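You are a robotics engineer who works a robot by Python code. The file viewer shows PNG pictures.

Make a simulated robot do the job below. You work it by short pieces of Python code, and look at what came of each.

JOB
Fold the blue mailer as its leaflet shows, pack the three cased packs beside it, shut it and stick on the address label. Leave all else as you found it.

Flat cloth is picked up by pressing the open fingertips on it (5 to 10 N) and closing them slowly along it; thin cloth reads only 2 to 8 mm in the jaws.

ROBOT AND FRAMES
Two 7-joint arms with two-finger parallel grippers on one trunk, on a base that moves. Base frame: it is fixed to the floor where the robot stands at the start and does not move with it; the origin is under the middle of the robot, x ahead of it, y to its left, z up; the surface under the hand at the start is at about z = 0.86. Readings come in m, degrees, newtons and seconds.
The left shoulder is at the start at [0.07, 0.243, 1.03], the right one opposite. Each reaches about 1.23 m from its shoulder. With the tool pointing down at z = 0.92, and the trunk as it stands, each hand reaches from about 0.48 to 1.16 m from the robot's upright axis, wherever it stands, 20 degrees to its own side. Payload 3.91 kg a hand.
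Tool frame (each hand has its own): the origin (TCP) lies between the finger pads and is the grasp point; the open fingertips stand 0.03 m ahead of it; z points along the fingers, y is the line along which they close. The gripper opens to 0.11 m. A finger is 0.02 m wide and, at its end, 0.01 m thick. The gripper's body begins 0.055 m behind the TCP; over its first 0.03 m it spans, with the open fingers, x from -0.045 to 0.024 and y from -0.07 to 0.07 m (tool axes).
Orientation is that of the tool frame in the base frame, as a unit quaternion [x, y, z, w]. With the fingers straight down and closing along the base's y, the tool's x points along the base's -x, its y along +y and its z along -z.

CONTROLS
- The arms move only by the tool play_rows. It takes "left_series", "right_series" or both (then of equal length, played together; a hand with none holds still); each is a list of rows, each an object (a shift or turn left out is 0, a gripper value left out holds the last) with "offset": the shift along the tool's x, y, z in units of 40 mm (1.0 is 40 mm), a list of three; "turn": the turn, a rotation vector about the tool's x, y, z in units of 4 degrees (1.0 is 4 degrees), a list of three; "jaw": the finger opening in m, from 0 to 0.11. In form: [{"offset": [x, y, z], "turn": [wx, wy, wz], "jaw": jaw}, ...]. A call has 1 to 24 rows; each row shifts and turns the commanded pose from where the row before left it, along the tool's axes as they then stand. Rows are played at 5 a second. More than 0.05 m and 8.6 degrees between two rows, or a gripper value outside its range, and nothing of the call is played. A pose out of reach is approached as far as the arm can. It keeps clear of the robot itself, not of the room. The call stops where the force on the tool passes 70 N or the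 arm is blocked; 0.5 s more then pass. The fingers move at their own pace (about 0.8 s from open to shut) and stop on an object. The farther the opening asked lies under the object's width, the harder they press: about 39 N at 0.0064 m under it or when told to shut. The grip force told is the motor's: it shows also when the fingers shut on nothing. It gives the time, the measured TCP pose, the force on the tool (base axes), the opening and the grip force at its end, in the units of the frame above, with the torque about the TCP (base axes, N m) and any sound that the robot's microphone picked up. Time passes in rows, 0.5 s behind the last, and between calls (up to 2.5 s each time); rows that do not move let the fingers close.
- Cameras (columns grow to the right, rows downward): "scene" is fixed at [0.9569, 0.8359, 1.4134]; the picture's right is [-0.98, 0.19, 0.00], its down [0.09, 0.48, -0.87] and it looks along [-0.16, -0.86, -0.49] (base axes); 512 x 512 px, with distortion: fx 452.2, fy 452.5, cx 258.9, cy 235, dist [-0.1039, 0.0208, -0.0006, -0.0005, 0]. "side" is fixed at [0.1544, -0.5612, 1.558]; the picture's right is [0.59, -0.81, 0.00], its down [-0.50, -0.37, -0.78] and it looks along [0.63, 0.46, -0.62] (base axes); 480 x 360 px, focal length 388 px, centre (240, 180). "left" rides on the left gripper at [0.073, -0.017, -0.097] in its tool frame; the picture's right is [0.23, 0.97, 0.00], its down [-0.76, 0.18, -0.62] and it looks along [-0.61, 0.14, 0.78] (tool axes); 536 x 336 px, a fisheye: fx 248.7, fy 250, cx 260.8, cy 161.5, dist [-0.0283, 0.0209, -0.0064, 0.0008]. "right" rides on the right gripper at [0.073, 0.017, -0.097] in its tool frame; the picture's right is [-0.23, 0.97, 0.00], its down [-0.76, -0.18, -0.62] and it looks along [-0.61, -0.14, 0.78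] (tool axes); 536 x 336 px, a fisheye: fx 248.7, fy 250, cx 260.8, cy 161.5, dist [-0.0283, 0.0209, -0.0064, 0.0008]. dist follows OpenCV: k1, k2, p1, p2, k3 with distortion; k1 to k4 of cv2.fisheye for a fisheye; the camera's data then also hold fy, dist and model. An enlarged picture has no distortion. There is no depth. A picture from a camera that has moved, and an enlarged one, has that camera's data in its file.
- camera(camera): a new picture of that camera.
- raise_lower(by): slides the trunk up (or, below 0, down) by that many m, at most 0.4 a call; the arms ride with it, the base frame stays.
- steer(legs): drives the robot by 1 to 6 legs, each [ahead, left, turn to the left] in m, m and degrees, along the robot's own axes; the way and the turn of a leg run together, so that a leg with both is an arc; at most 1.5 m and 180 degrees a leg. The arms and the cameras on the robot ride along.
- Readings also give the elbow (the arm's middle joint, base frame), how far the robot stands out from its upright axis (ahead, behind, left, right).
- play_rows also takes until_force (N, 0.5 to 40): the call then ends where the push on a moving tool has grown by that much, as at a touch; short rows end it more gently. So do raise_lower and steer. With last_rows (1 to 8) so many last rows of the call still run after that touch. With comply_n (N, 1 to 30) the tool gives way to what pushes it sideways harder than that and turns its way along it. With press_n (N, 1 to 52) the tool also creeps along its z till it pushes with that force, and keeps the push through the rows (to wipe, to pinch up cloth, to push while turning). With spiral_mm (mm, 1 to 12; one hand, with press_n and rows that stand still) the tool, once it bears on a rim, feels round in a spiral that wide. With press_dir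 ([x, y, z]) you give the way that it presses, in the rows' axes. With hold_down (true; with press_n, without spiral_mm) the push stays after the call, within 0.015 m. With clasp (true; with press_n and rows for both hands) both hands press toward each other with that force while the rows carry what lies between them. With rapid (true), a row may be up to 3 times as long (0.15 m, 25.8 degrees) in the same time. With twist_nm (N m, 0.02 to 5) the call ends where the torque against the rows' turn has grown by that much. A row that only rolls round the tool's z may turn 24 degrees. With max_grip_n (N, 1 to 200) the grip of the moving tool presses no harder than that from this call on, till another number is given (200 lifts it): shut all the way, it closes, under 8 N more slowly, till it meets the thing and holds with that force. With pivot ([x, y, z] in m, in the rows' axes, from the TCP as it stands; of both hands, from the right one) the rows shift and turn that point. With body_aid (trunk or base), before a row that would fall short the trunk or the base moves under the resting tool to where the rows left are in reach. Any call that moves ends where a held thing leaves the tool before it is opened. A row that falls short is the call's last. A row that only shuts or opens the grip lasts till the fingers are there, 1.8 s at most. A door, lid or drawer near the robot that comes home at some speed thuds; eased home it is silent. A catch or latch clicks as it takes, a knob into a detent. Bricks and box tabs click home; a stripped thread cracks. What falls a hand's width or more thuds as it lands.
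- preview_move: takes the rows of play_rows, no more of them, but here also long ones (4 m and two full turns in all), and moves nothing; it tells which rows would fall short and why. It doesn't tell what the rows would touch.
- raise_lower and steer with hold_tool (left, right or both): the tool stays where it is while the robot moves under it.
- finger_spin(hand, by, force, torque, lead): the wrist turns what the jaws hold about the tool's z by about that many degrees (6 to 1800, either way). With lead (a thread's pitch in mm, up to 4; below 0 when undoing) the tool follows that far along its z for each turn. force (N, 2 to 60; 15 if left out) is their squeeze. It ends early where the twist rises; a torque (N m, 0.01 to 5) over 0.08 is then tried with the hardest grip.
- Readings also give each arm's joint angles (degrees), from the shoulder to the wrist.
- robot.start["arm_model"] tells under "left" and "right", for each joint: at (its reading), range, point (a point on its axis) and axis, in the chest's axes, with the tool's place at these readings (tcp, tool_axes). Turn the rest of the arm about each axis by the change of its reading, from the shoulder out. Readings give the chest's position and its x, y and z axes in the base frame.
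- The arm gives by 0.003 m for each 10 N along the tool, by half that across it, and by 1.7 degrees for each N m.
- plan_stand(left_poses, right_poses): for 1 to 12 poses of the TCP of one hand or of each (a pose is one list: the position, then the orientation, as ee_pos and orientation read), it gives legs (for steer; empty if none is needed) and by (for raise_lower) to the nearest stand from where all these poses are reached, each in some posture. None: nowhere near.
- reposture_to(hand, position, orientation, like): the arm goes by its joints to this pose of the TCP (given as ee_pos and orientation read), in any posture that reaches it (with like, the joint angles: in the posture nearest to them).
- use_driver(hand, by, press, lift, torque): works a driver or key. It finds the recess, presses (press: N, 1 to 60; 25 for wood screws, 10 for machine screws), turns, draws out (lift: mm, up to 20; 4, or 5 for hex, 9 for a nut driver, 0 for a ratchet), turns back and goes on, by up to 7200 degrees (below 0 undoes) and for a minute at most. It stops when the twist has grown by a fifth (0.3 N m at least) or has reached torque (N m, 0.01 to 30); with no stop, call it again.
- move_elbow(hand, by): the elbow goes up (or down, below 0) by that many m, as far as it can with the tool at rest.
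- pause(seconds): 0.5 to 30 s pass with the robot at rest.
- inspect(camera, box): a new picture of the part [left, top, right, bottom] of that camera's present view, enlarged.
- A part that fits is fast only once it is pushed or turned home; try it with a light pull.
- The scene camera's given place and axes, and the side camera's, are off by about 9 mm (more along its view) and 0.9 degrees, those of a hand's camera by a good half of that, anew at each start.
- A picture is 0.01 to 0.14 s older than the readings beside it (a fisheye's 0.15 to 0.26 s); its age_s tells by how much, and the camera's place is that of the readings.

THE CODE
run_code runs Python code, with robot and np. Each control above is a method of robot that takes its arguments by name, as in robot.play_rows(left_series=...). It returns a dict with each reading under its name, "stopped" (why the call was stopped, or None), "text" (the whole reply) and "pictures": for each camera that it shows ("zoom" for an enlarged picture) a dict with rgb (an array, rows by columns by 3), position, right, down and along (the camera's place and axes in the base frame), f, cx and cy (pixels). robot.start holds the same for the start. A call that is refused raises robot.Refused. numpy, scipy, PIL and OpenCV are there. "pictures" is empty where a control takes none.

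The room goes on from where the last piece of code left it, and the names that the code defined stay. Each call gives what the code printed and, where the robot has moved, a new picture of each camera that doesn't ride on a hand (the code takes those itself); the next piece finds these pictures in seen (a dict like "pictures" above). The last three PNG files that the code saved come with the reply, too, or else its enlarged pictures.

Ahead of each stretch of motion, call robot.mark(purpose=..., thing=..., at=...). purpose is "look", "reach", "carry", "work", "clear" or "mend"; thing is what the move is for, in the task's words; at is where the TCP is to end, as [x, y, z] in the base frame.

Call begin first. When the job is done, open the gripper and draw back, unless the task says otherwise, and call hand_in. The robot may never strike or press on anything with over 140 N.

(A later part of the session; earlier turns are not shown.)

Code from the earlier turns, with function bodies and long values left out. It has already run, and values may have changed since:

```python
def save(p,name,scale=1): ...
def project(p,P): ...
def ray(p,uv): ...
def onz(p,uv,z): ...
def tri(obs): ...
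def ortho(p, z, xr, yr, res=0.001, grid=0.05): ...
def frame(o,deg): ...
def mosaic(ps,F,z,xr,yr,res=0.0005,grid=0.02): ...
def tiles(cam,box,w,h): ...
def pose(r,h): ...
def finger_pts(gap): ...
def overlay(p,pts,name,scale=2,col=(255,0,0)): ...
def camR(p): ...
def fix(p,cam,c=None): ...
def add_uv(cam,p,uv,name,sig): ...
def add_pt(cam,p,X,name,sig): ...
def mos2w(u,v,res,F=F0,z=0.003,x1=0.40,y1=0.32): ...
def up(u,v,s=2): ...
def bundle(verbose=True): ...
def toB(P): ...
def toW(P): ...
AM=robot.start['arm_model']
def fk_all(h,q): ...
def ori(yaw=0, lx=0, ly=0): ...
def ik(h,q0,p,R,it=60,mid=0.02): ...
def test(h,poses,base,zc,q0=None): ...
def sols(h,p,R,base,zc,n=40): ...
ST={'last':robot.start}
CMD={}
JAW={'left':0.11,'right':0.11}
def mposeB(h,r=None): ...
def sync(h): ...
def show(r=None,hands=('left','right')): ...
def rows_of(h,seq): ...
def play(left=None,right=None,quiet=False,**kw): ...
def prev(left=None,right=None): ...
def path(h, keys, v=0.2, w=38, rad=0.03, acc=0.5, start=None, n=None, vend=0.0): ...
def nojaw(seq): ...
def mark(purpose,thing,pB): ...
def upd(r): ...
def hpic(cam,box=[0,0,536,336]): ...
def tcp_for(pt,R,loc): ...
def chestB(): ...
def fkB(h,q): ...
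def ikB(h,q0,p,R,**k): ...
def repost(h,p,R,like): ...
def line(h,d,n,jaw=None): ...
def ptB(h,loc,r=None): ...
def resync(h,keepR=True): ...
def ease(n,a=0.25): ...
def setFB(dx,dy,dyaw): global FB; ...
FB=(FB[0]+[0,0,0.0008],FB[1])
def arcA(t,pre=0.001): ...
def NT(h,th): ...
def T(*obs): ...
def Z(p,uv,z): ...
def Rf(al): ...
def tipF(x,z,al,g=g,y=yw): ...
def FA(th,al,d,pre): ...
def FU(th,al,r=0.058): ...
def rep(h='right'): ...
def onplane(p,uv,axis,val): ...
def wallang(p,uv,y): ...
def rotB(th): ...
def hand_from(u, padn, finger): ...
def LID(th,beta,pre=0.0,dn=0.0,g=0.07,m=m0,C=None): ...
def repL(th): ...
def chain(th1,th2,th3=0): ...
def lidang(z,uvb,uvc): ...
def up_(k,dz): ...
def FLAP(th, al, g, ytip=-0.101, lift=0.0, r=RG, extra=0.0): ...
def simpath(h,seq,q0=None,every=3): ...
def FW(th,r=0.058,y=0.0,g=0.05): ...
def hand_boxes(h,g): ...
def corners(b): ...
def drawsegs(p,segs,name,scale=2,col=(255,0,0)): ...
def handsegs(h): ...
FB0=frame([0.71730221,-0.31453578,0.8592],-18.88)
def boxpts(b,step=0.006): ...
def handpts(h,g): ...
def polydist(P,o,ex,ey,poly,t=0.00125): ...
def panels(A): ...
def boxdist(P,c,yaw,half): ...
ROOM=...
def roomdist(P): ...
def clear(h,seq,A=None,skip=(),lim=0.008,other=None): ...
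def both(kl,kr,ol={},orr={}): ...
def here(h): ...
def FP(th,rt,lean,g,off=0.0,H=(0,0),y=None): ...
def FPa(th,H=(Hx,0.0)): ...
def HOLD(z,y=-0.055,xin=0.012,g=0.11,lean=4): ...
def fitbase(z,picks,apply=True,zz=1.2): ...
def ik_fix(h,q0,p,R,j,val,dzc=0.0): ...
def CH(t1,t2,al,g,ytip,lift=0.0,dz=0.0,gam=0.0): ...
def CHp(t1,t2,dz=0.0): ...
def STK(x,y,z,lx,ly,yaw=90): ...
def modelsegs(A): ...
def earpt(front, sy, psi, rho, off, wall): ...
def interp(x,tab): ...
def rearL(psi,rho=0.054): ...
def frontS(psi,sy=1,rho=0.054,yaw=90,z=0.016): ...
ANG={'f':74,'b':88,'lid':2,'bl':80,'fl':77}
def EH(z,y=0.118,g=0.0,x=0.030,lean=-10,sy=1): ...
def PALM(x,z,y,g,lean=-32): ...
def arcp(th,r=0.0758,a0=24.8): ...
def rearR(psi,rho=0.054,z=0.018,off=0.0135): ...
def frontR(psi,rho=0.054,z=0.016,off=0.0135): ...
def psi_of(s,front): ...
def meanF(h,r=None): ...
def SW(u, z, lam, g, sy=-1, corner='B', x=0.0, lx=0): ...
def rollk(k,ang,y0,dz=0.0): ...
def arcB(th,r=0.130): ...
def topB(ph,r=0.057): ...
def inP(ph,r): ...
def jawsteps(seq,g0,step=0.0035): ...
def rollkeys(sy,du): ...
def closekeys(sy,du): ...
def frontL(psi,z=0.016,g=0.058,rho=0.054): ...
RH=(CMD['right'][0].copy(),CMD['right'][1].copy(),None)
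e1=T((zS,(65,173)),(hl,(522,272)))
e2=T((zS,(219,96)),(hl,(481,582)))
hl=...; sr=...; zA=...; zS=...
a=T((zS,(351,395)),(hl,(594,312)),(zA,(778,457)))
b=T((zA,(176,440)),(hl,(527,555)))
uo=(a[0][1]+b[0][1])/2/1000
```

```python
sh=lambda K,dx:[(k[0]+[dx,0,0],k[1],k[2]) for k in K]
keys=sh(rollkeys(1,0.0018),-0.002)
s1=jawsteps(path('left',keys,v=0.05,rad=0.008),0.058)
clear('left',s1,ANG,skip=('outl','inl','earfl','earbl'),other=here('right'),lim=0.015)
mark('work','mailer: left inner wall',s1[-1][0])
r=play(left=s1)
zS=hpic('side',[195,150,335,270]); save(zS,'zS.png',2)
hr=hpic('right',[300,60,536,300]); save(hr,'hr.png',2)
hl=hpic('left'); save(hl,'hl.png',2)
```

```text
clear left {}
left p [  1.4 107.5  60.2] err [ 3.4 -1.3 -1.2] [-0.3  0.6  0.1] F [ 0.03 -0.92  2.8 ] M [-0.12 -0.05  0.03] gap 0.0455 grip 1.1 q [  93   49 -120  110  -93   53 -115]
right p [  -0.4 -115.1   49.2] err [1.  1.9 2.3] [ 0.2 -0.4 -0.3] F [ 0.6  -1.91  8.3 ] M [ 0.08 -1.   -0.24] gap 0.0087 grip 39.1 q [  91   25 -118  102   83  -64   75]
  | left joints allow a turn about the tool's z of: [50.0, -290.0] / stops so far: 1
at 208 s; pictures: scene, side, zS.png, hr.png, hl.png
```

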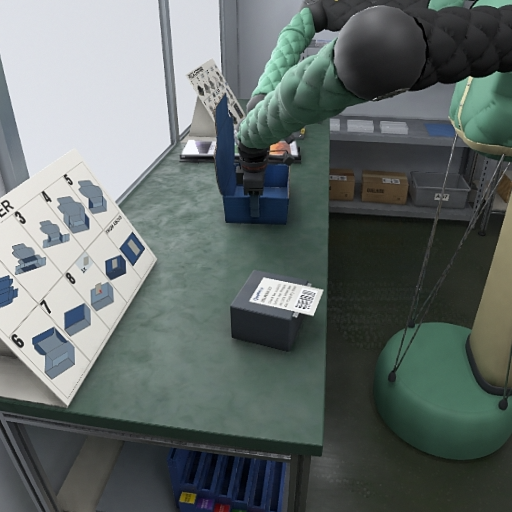

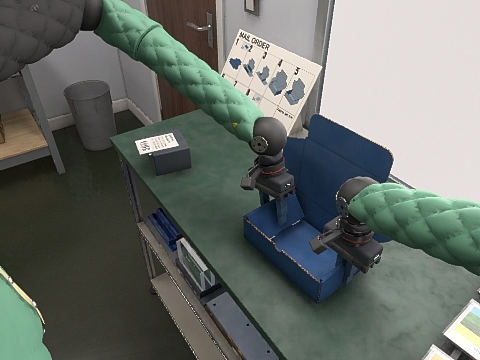

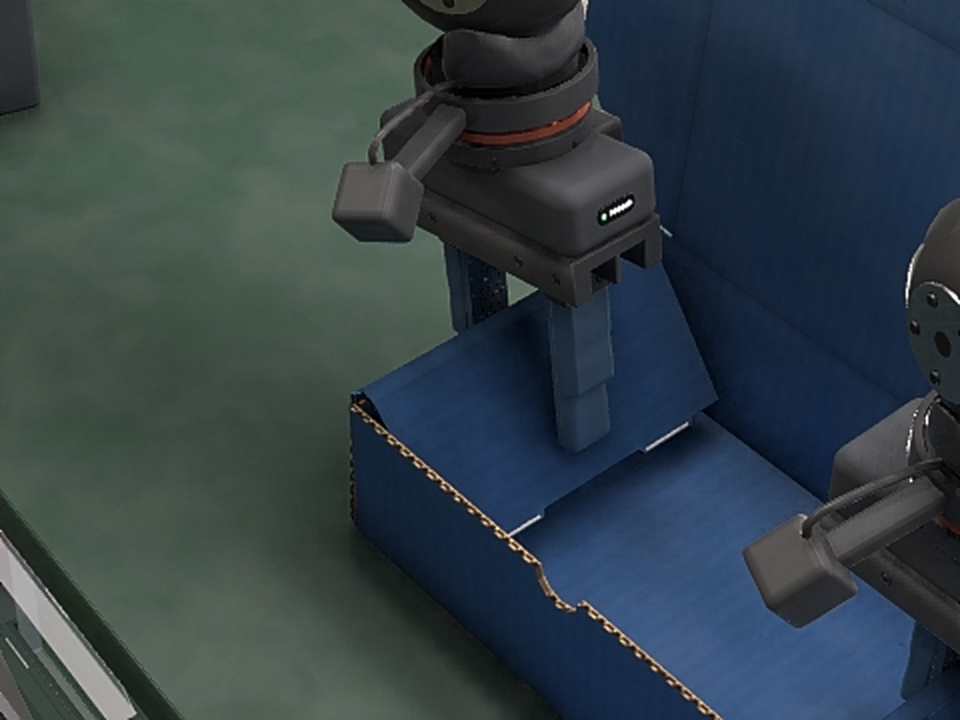

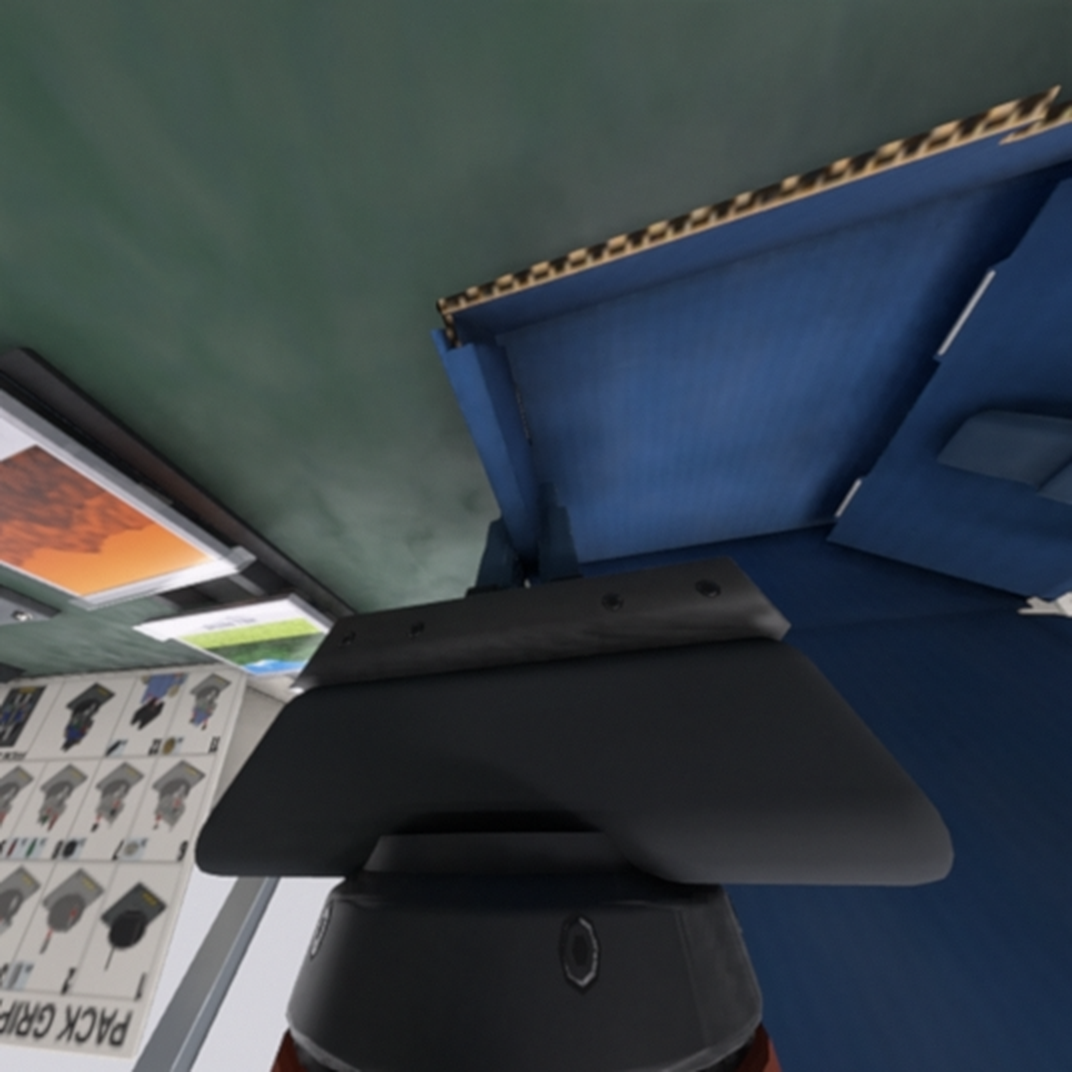

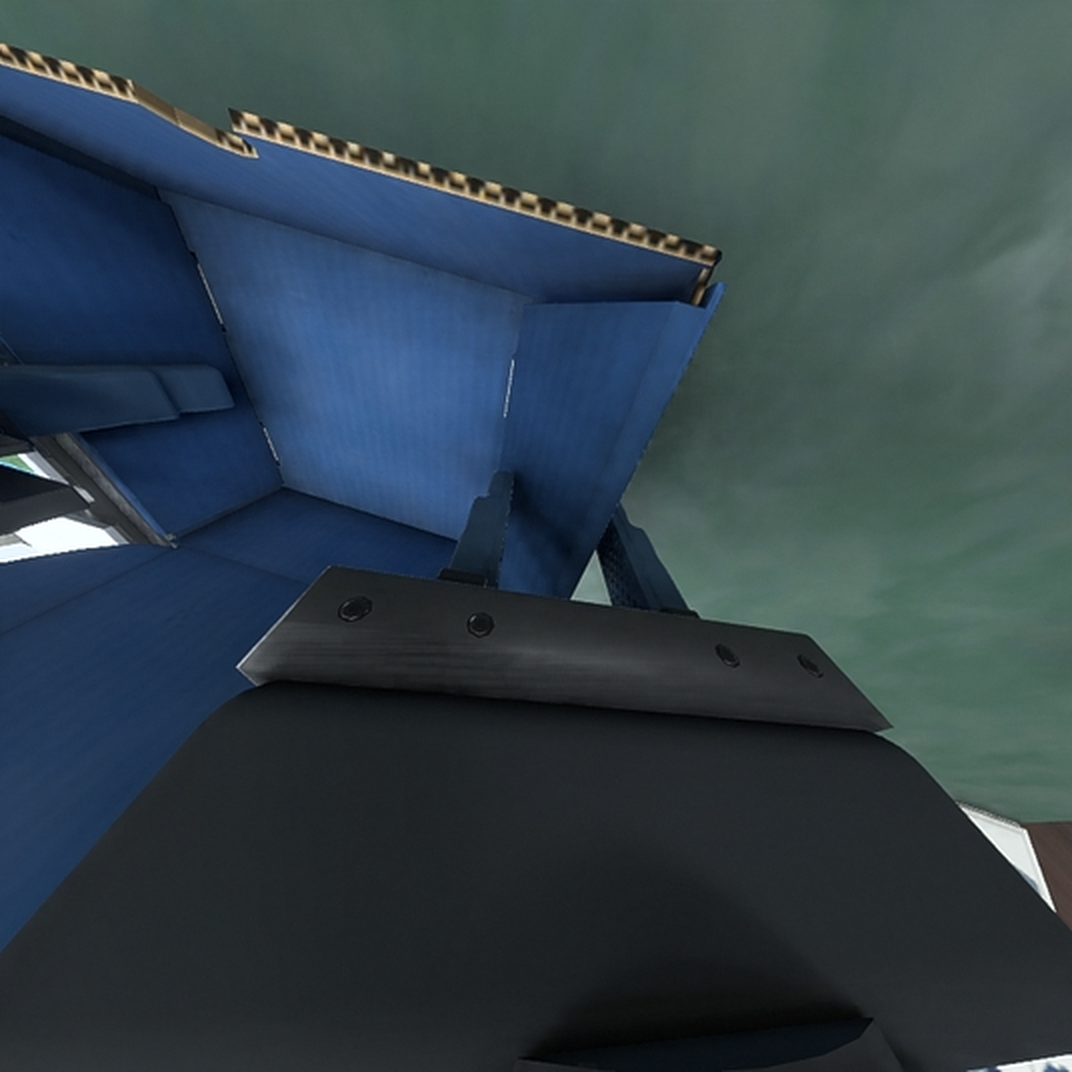

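```python
keys=[(k[0]+[-0.003,0,0.0015],k[1],k[2]) for k in closekeys(1,0.0018)]
seq=path('left',keys,v=0.018,w=15,rad=0.004,acc=0.3)
seq=jawsteps(seq,JAW['left']); seq+=[(seq[-1][0],seq[-1][1],0.005)]+[(seq[-1][0],seq[-1][1],None)]*2
mark('work','mailer: left inner wall',seq[-1][0])
r=play(left=seq); print(meanF('left'),meanF('right'))
zS=hpic('side',[195,150,335,270]); save(zS,'zS.png',2)
hr=hpic('right',[300,60,536,300]); save(hr,'hr.png',2)
hl=hpic('left'); save(hl,'hl.png',2)
```

```text
left p [  0.1 112.2  57.4] err [ 3.1 -7.2 11.9] [-1.7  0.1 -0.1] F [  1.13 -11.9   27.6 ] M [-0.85  0.37 -0.21] gap 0.0231 grip 32.3 q [  94   45 -123  110  -98   59 -110]
right p [  -0.4 -117.4   50.6] err [ 1.  -0.4  3.7] [ 0.3 -0.4 -0.3] F [ 1.17 -0.52  6.7 ] M [ 0.05 -0.66 -0.15] gap 0.0087 grip 38.9 q [  90   24 -118  102   83  -63   74]
  | left joints allow a turn about the tool's z of: [60.0, -280.0] / stops so far: 1
[  0.6  -11.48  25.98] [ 0.85 -0.36  7.35]
at 211 s; pictures: scene, side, zS.png, hr.png, hl.png
```

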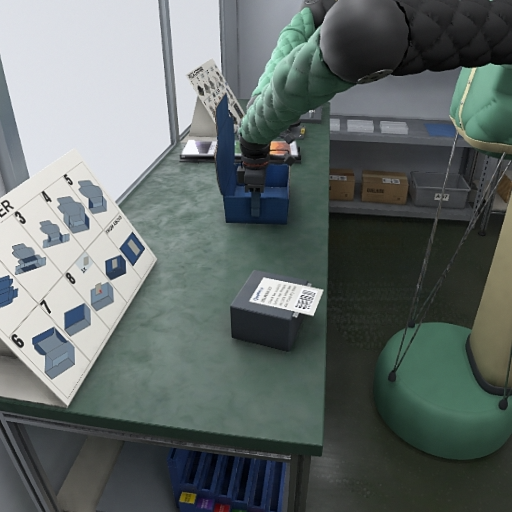

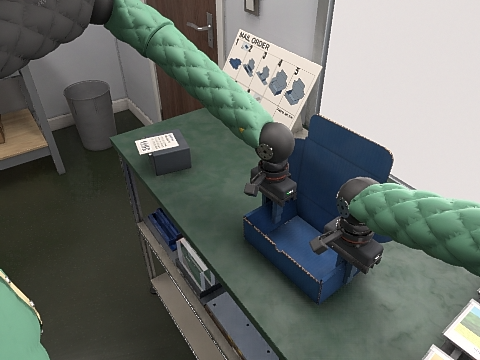

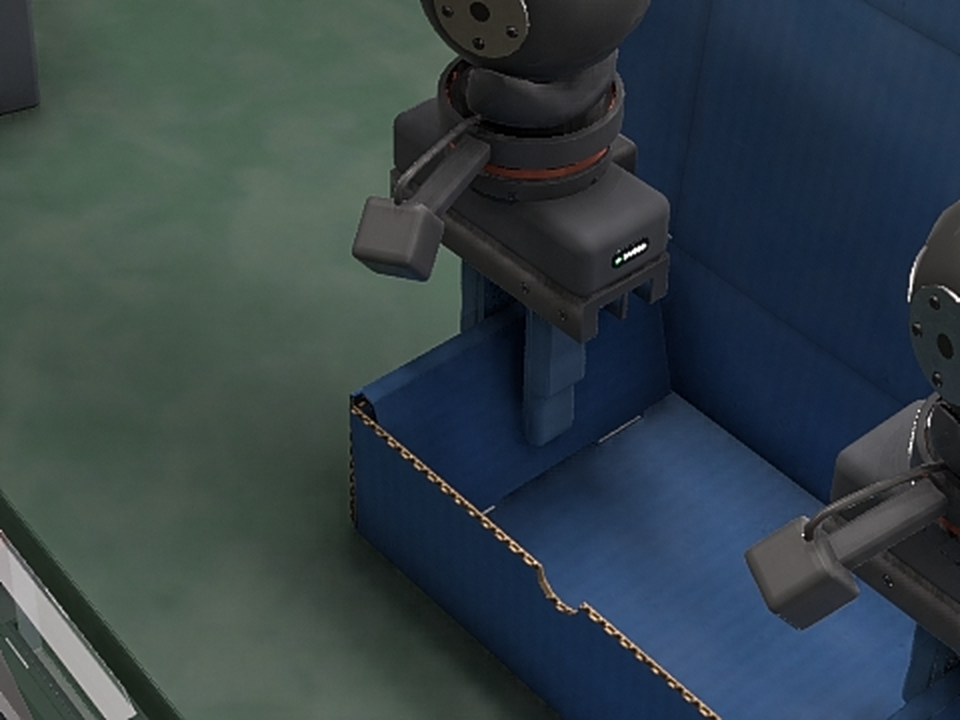

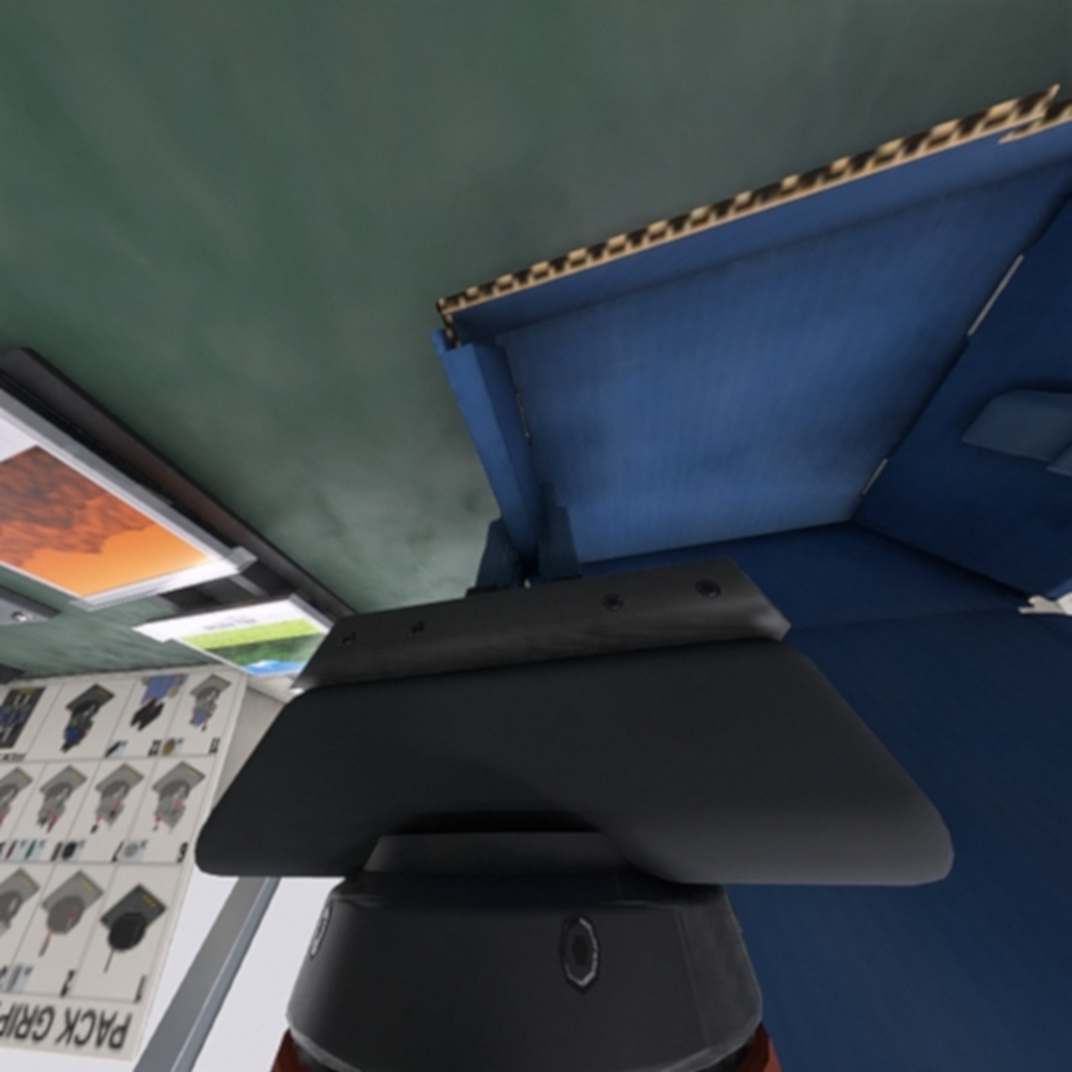

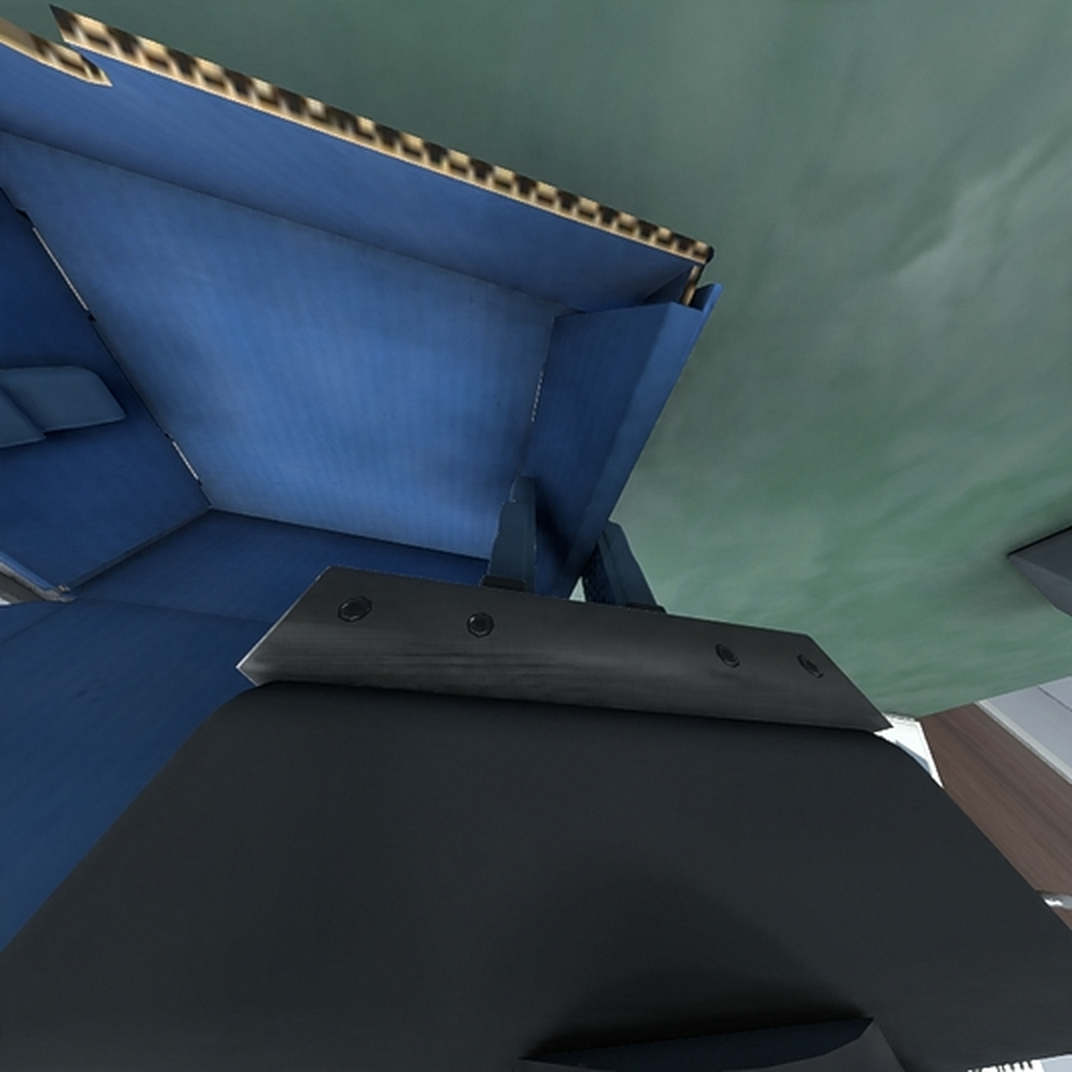

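```python
p,R=CMD['left']
q1=np.array([p[0],0.1150,0.0595]); q2=np.array([p[0],0.1185,0.0585])
seq=[(p+(q1-p)*t,R,None) for t in (0.35,0.75,1.0)]+[(q1+(q2-q1)*0.5,R,0.0),(q2,R,None),(q2,R,None),(q2,R,None)]
mark('mend','mailer: left inner wall',q2)
r=play(left=seq); print(meanF('left'),meanF('right'))
zS=hpic('side',[195,150,335,270]); save(zS,'zS.png',2)
hr=hpic('right',[300,60,536,300]); save(hr,'hr.png',2)
hl=hpic('left'); save(hl,'hl.png',2)
```

```text
left p [ -0.2 116.8  58.5] err [ 2.8 -1.7 -0. ] [ 0.1  0.4 -0. ] F [-2.2   7.28  5.5 ] M [ 0.17 -0.68 -0.06] gap 0.0087 grip 37.3 q [  95   45 -124  110  -98   61 -109]
right p [  -0.4 -117.1   50.5] err [ 1.  -0.   3.6] [ 0.1 -0.2 -0.2] F [-2.78 -3.62  9.2 ] M [ 0.2  -0.08  0.25] gap 0.0087 grip 39.3 q [  90   24 -118  102   83  -63   74]
  | left joints allow a turn about the tool's z of: [60.0, -280.0] / stops so far: 1
[0.1  3.57 3.84] [ 0.19 -1.08  7.2 ]
at 213 s; pictures: scene, side, zS.png, hr.png, hl.png
```

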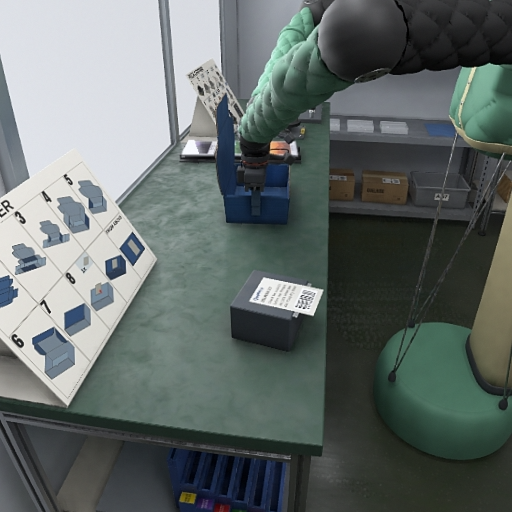

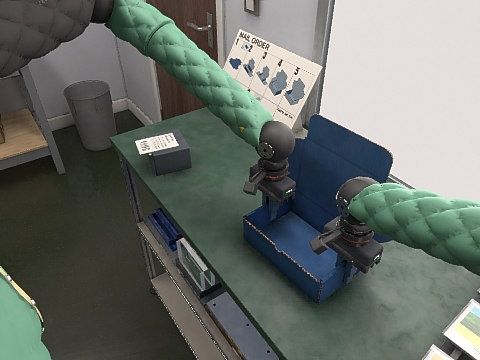

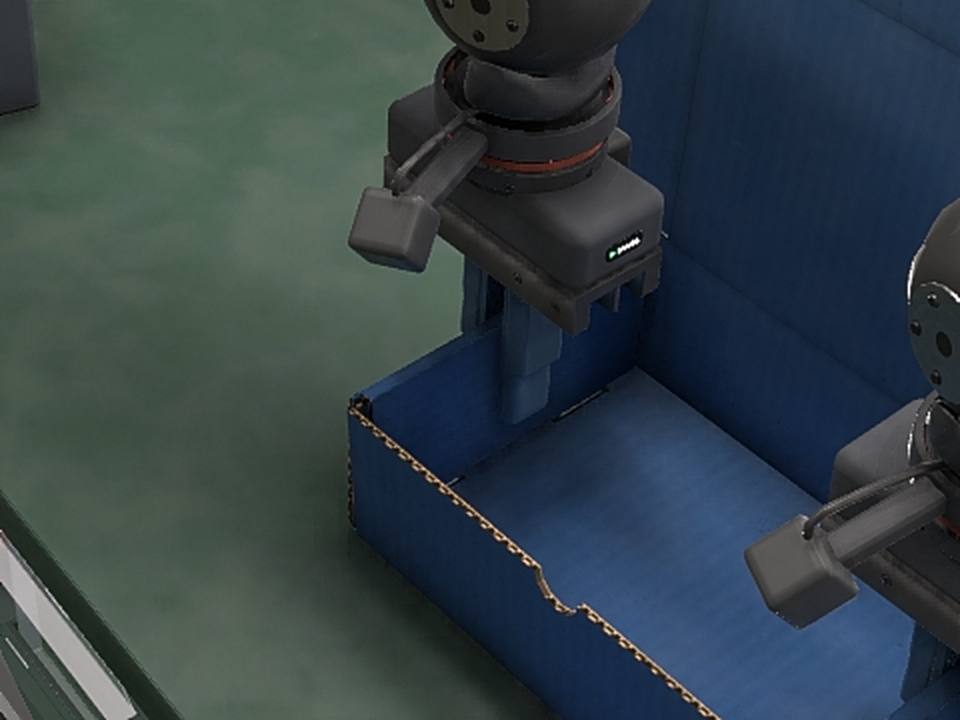

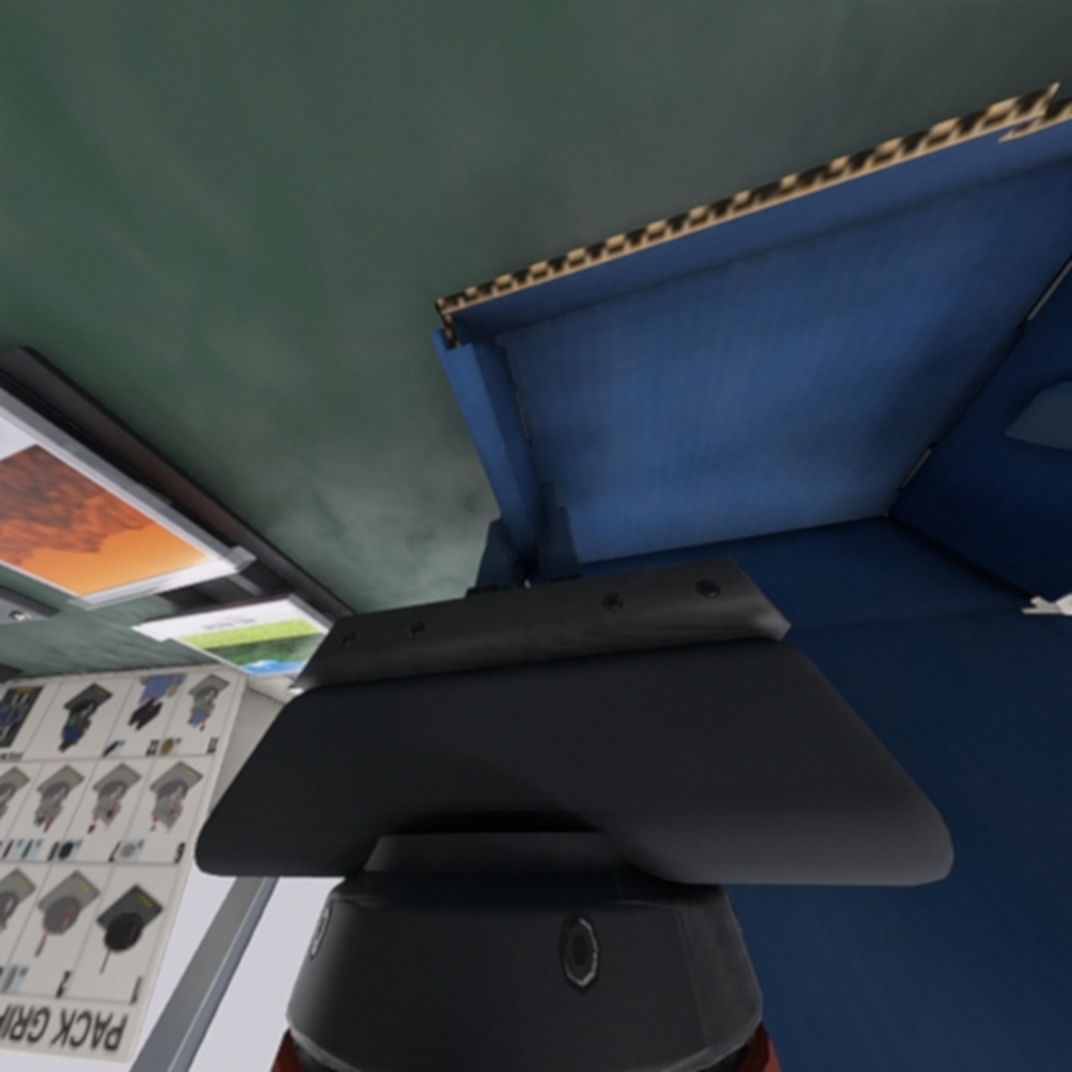

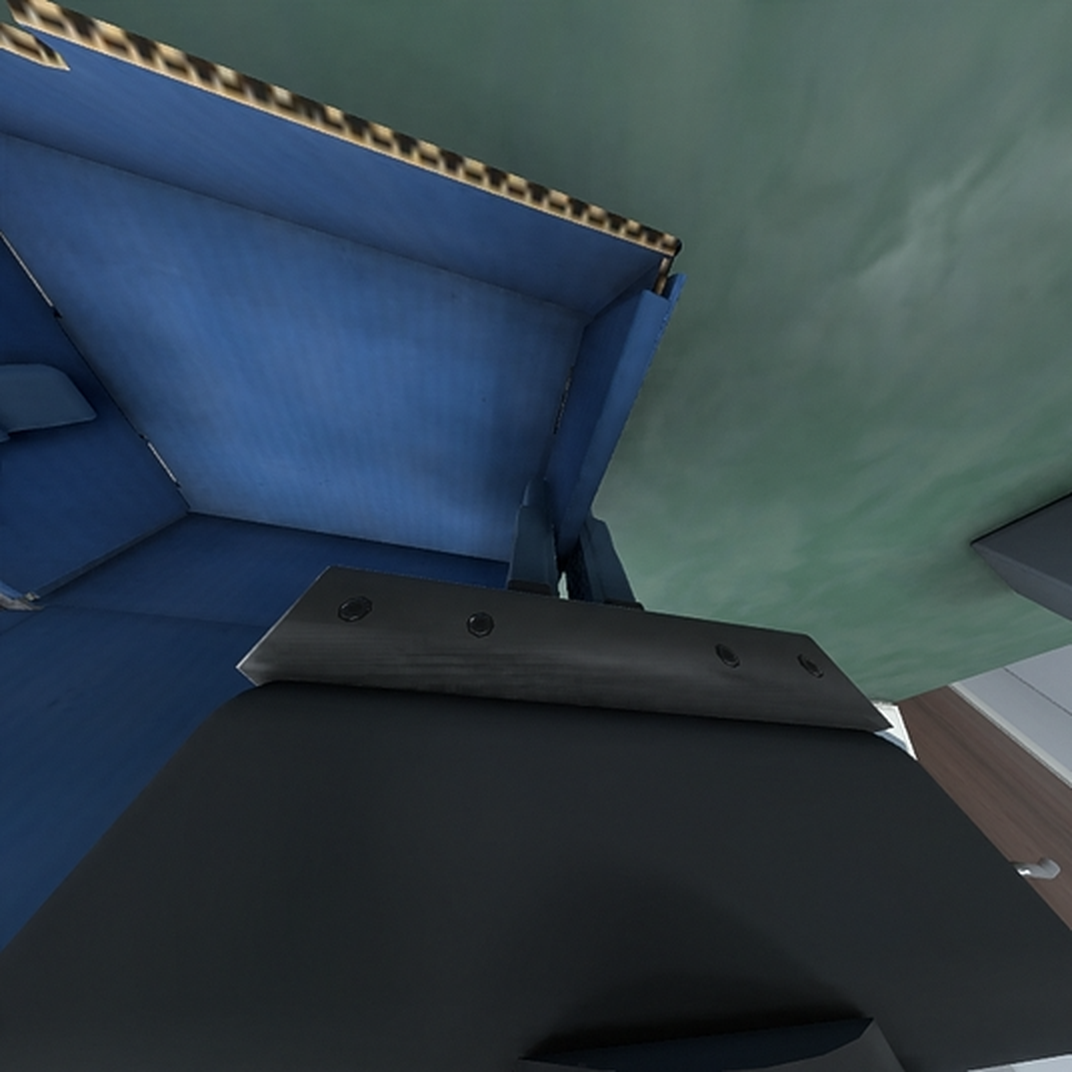

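```python
z1=hpic('side',[255,200,295,235]); save(z1,'z1.png',2)
h1=hpic('right',[430,60,536,170]); save(h1,'h1.png',2)
h2=hpic('left',[270,60,360,150]); save(h2,'h2.png',2)
```

```text
at 213 s; pictures: z1.png, h1.png, h2.png
```

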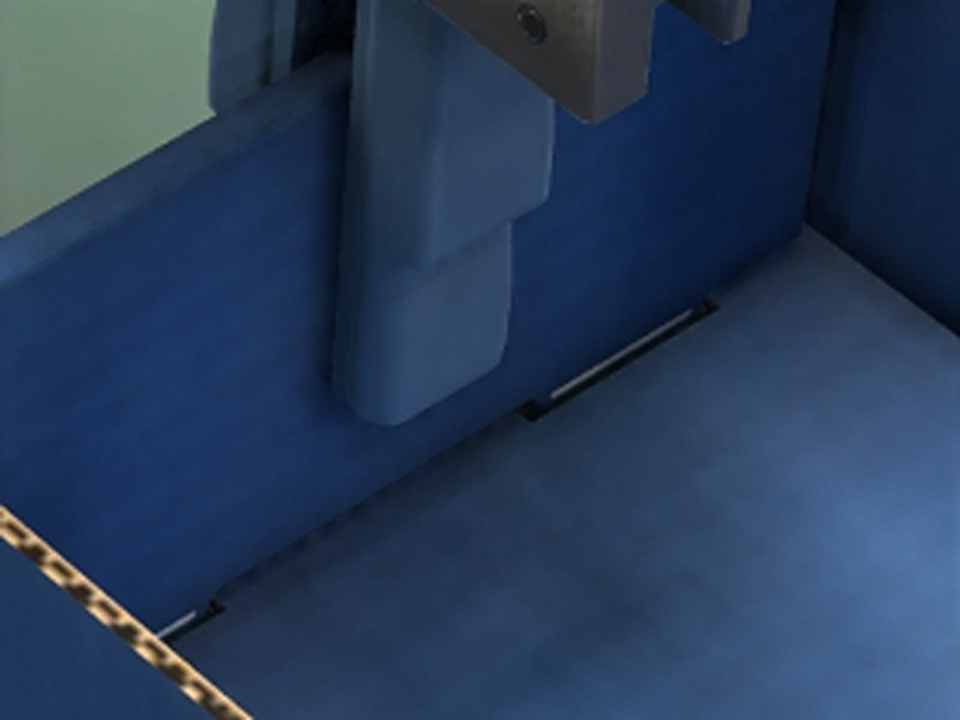

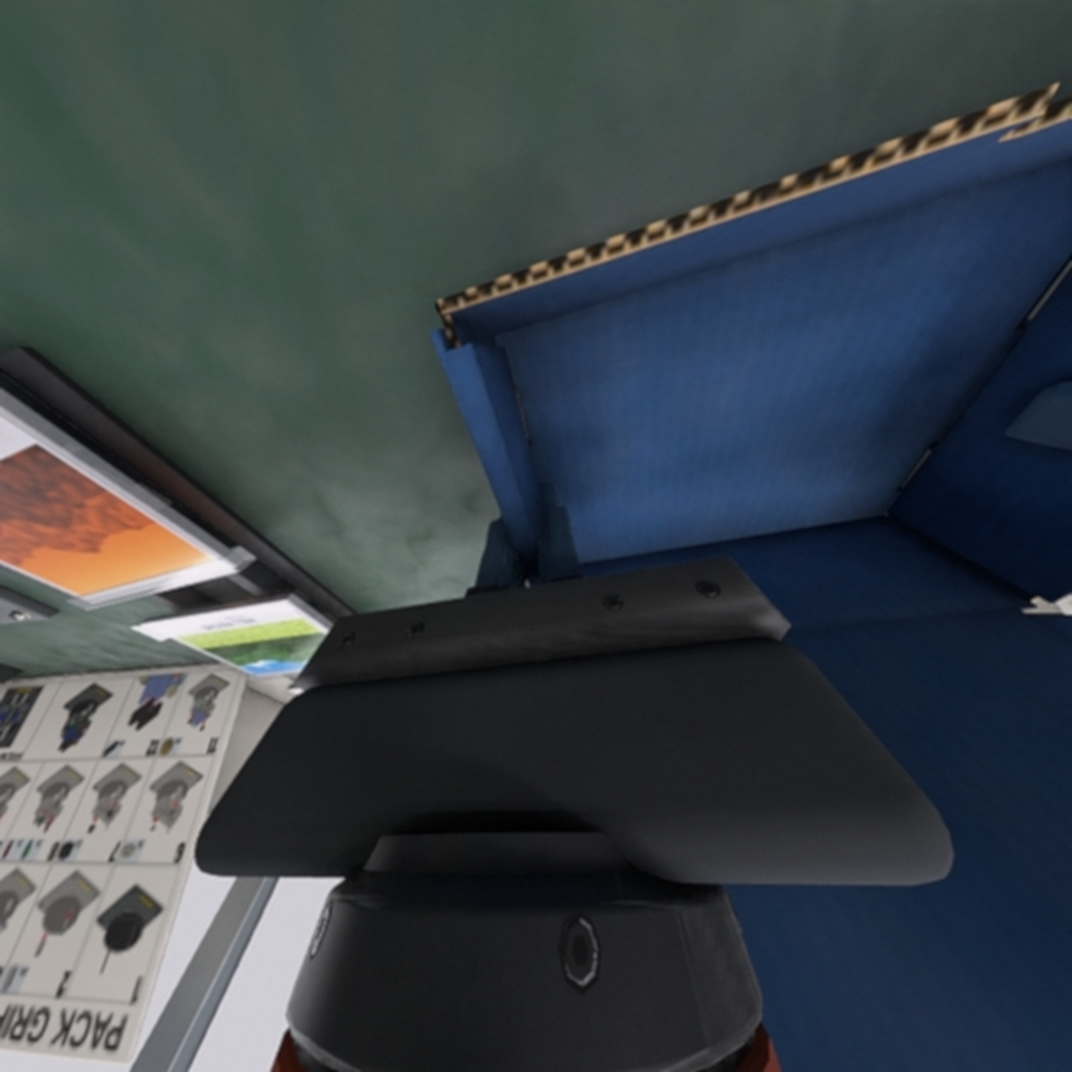

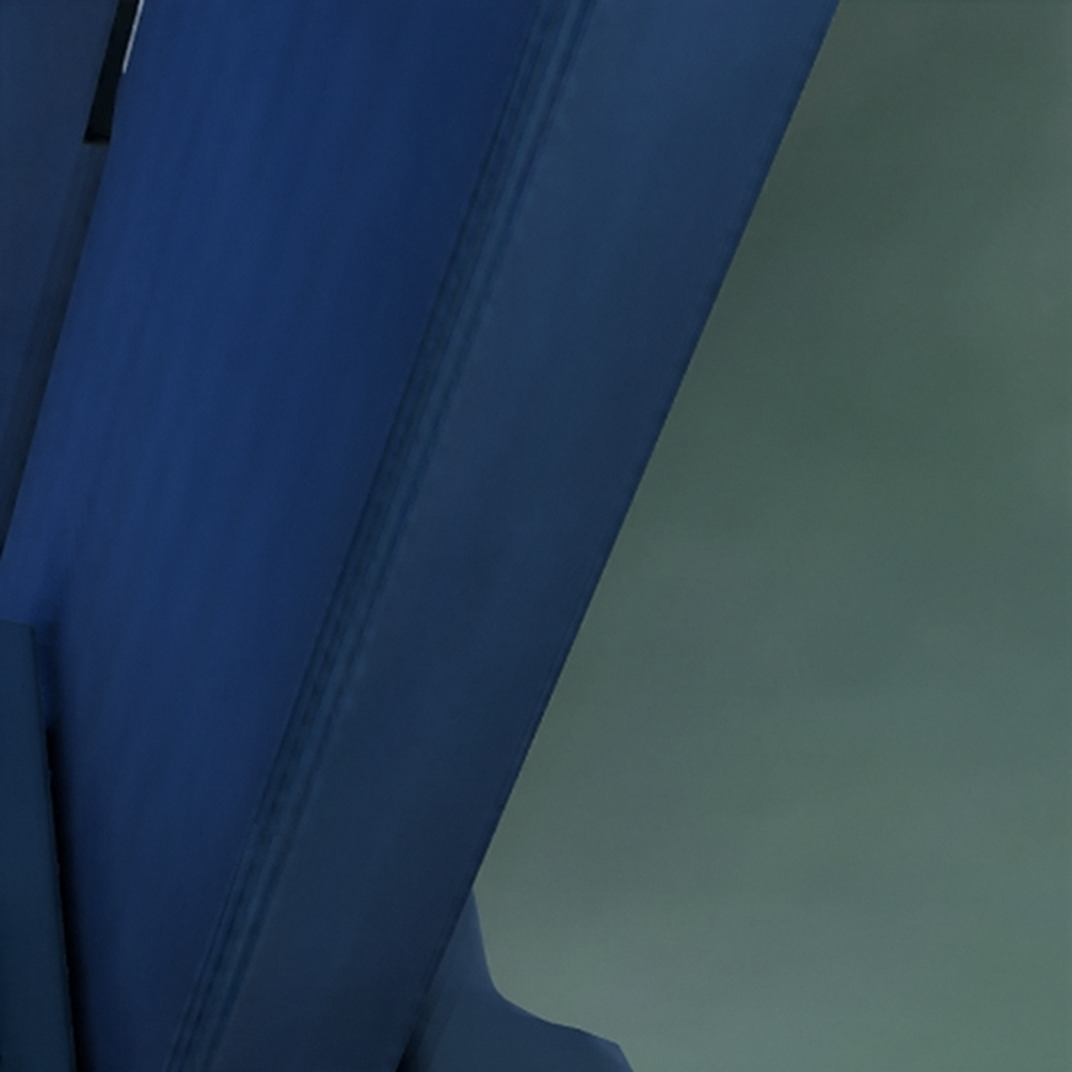

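```python
p,R=CMD['left']
seq=[(p,R,0.007),(p,R,None)]+[(p+np.array([0,0.002,-0.009])*t,R,None) for t in ease(5)]+[(p+np.array([0,0.002,-0.009]),R,None)]*2
mark('work','mailer: left inner wall',seq[-1][0])
r=play(left=seq); print(meanF('left'),meanF('right'))
z1=hpic('side',[255,200,295,235]); save(z1,'z1.png',2)
hl=hpic('left'); save(hl,'hl.png',2)
```

```text
left p [ -0.4 118.6  55.5] err [ 2.6 -1.9  6. ] [-0.1  0.5  0.2] F [-3.82  0.76 18.6 ] M [-0.   -0.03  0.  ] gap 0.0093 grip 14.7 q [  94   45 -123  110  -98   60 -109]
right p [  -0.7 -117.1   50.3] err [ 0.7 -0.1  3.4] [ 0.2  0.1 -0.1] F [ 1.38 -2.53  5.8 ] M [0.04 0.33 0.05] gap 0.0088 grip 39.2 q [  90   24 -118  102   84  -63   74]
  | left joints allow a turn about the tool's z of: [60.0, -280.0] / heard: click, click / stops so far: 1
[-2.78  0.49 18.4 ] [-0.85 -3.65  7.29]
at 215 s; pictures: scene, side, z1.png, hl.png
```

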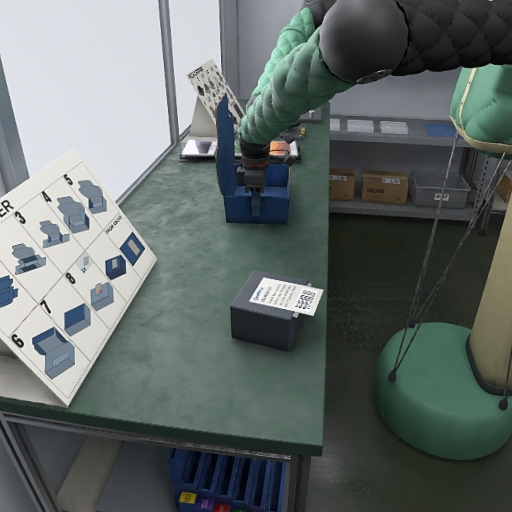

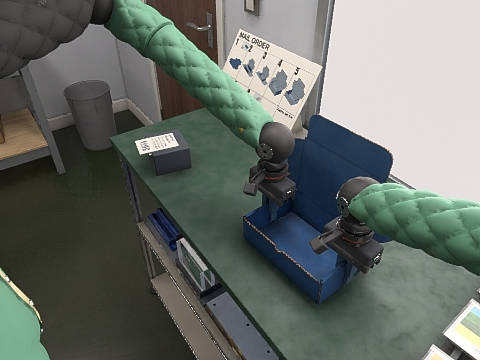

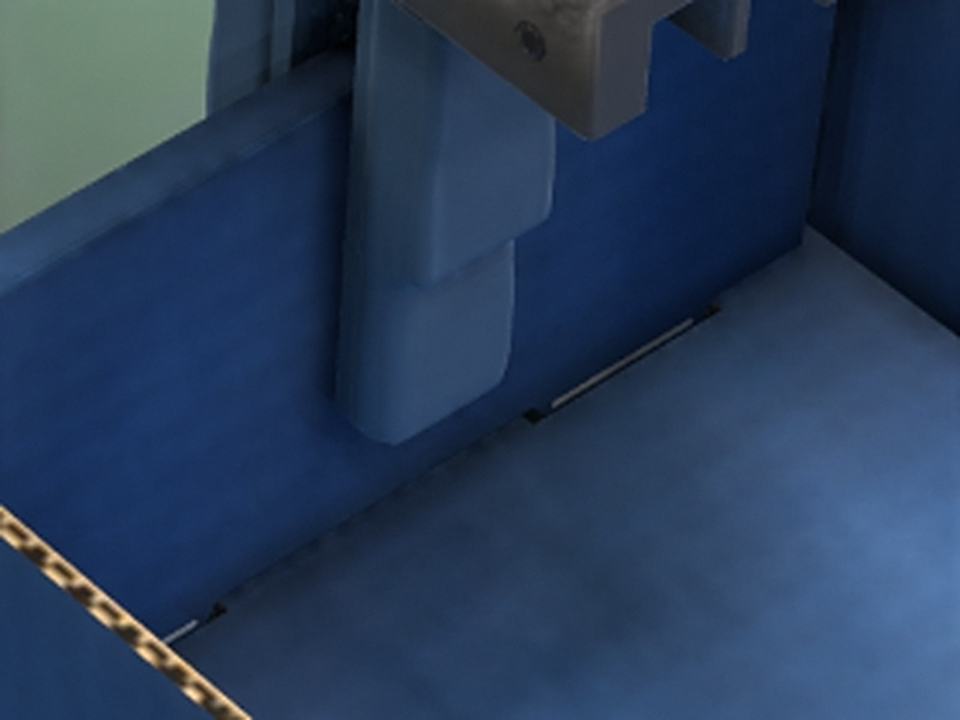

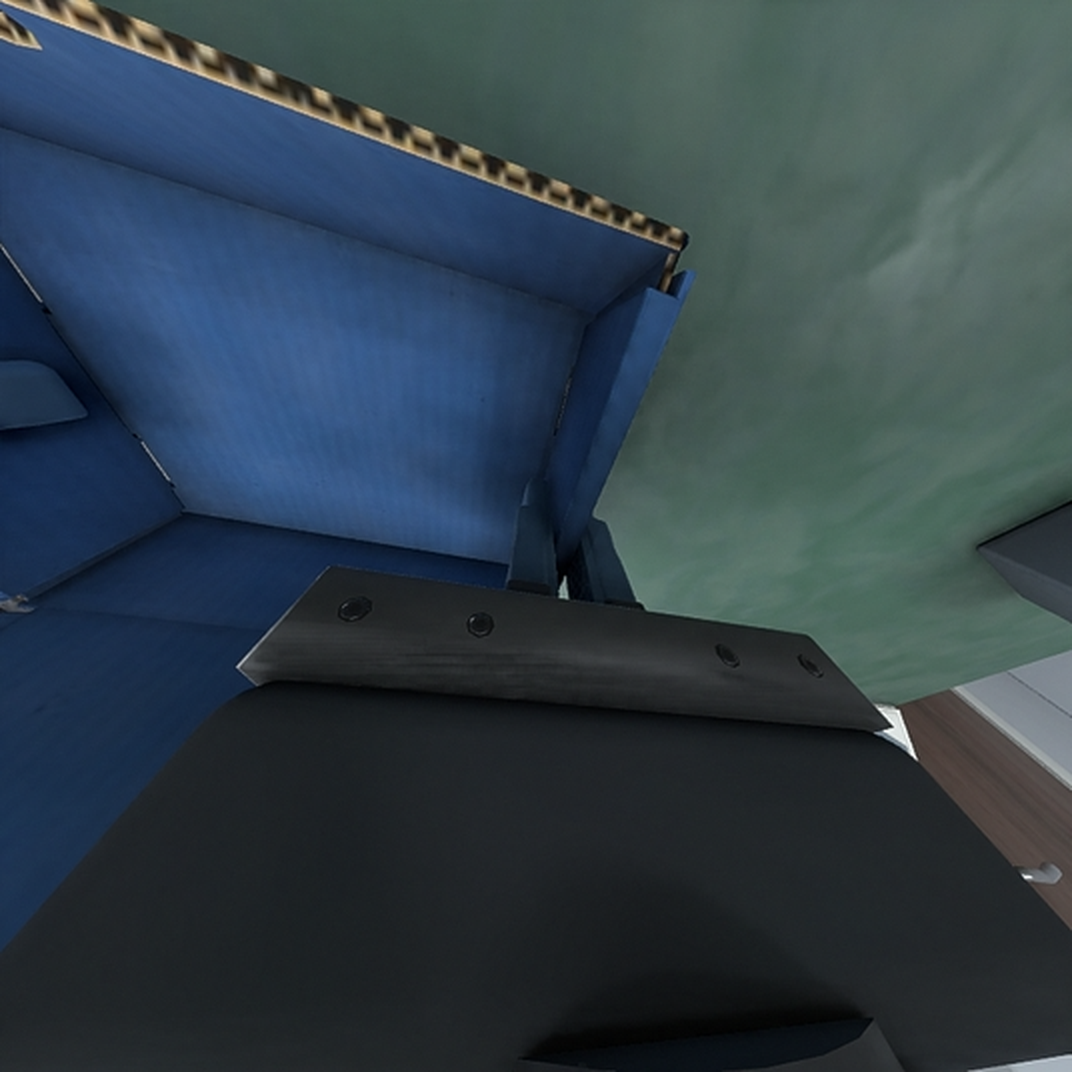

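```python
ANG.update(sl=90,il=180,fl=90,bl=90,fr=90,br=90,sr=90,ir=180)
def fromFB0(p): return toB(FB0[0]+FB0[1]@np.array(p,float))
dyaw=np.degrees(np.arctan2(*(FB[1].T@FB0[1])[[1,0],0])); print('FB0 yaw in FB',dyaw)
for k in 'DHN': print(k,np.round(fromFB0(ROOM[k][0])*1000),round(ROOM[k][1]+dyaw,1))
print('leaflet2',np.round(fromFB0([0.206,-0.497,0])*1000),np.round(fromFB0([0.354,-0.497,0.265])*1000))
print(ST['last']['text']); print(AM['left']['range'],AM['right']['range'])
z1=hpic('scene',[172,112,312,192]); save(z1,'z1.png',2)
z2=hpic('side',[400,270,480,360]); save(z2,'z2.png',2)
h1=hpic('right',[0,100,240,336]); save(h1,'h1.png',2)
```

```text
FB0 yaw in FB -4.3077097563385465
D [ -53. -400.   26.] 3.2
H [  92. -394.   26.] 0.7
N [ 237. -389.   26.] 3.2
leaflet2 [ 150. -511.   -1.] [ 298. -522.  264.]
t: 215.0
left_ee_pos: [0.7641, -0.2042, 0.9155]
left_orientation: [0.125, 0.992, 0.0, -0.004]
left_contact_force: [-3.5, 1.7, 18.6]
left_mean force: [-2.57, 1.17, 18.4]
left_moment: [-0.01, -0.03, 0.0]
left_finger_gap: 0.0093
left_grasp_force: 14.7
left_joint angles: [94.5, 45.2, -123.3, 110.0, -97.8, 60.5, -109.2]
left_elbow: [0.6842, 0.2275, 1.3649]
right_ee_pos: [0.7045, -0.4323, 0.9103]
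right_orientation: [0.126, 0.992, -0.004, -0.001]
right_contact_force: [0.7, -2.8, 5.8]
right_mean force: [-1.74, -3.32, 7.29]
right_moment: [0.12, 0.31, 0.05]
right_finger_gap: 0.0088
right_grasp_force: 39.2
right_joint angles: [90.3, 24.4, -117.6, 101.5, 83.8, -63.4, 73.8]
right_elbow: [0.4373, -0.79, 1.3345]
left joints allow a turn about the tool's z of: [60.0, -280.0]
trunk travel left (down, up): [-0.795, 0.145]
robot x, y, heading: [0.0333, -0.1886, -19.5]
stands out: [0.764, 0.27, 0.702, 0.525]
chest position: [0.0492, -0.19, 1.3492]
chest axes: [[0.9436, -0.331, -0.008], [0.331, 0.9436, -0.0008], [0.0078, -0.0019, 1.0]]
heard: click, click
stops so far: 1
[[-66.0, 170.0], [-23.0, 147.0], [-147.0, 147.0], [2.0, 144.0], [-164.0, 164.0], [-115.0, 115.0], [-172.0, 172.0]] [[-66.0, 170.0], [-23.0, 147.0], [-147.0, 147.0], [2.0, 144.0], [-164.0, 164.0], [-115.0, 115.0], [-172.0, 172.0]]
at 215 s; pictures: z1.png, z2.png, h1.png
```

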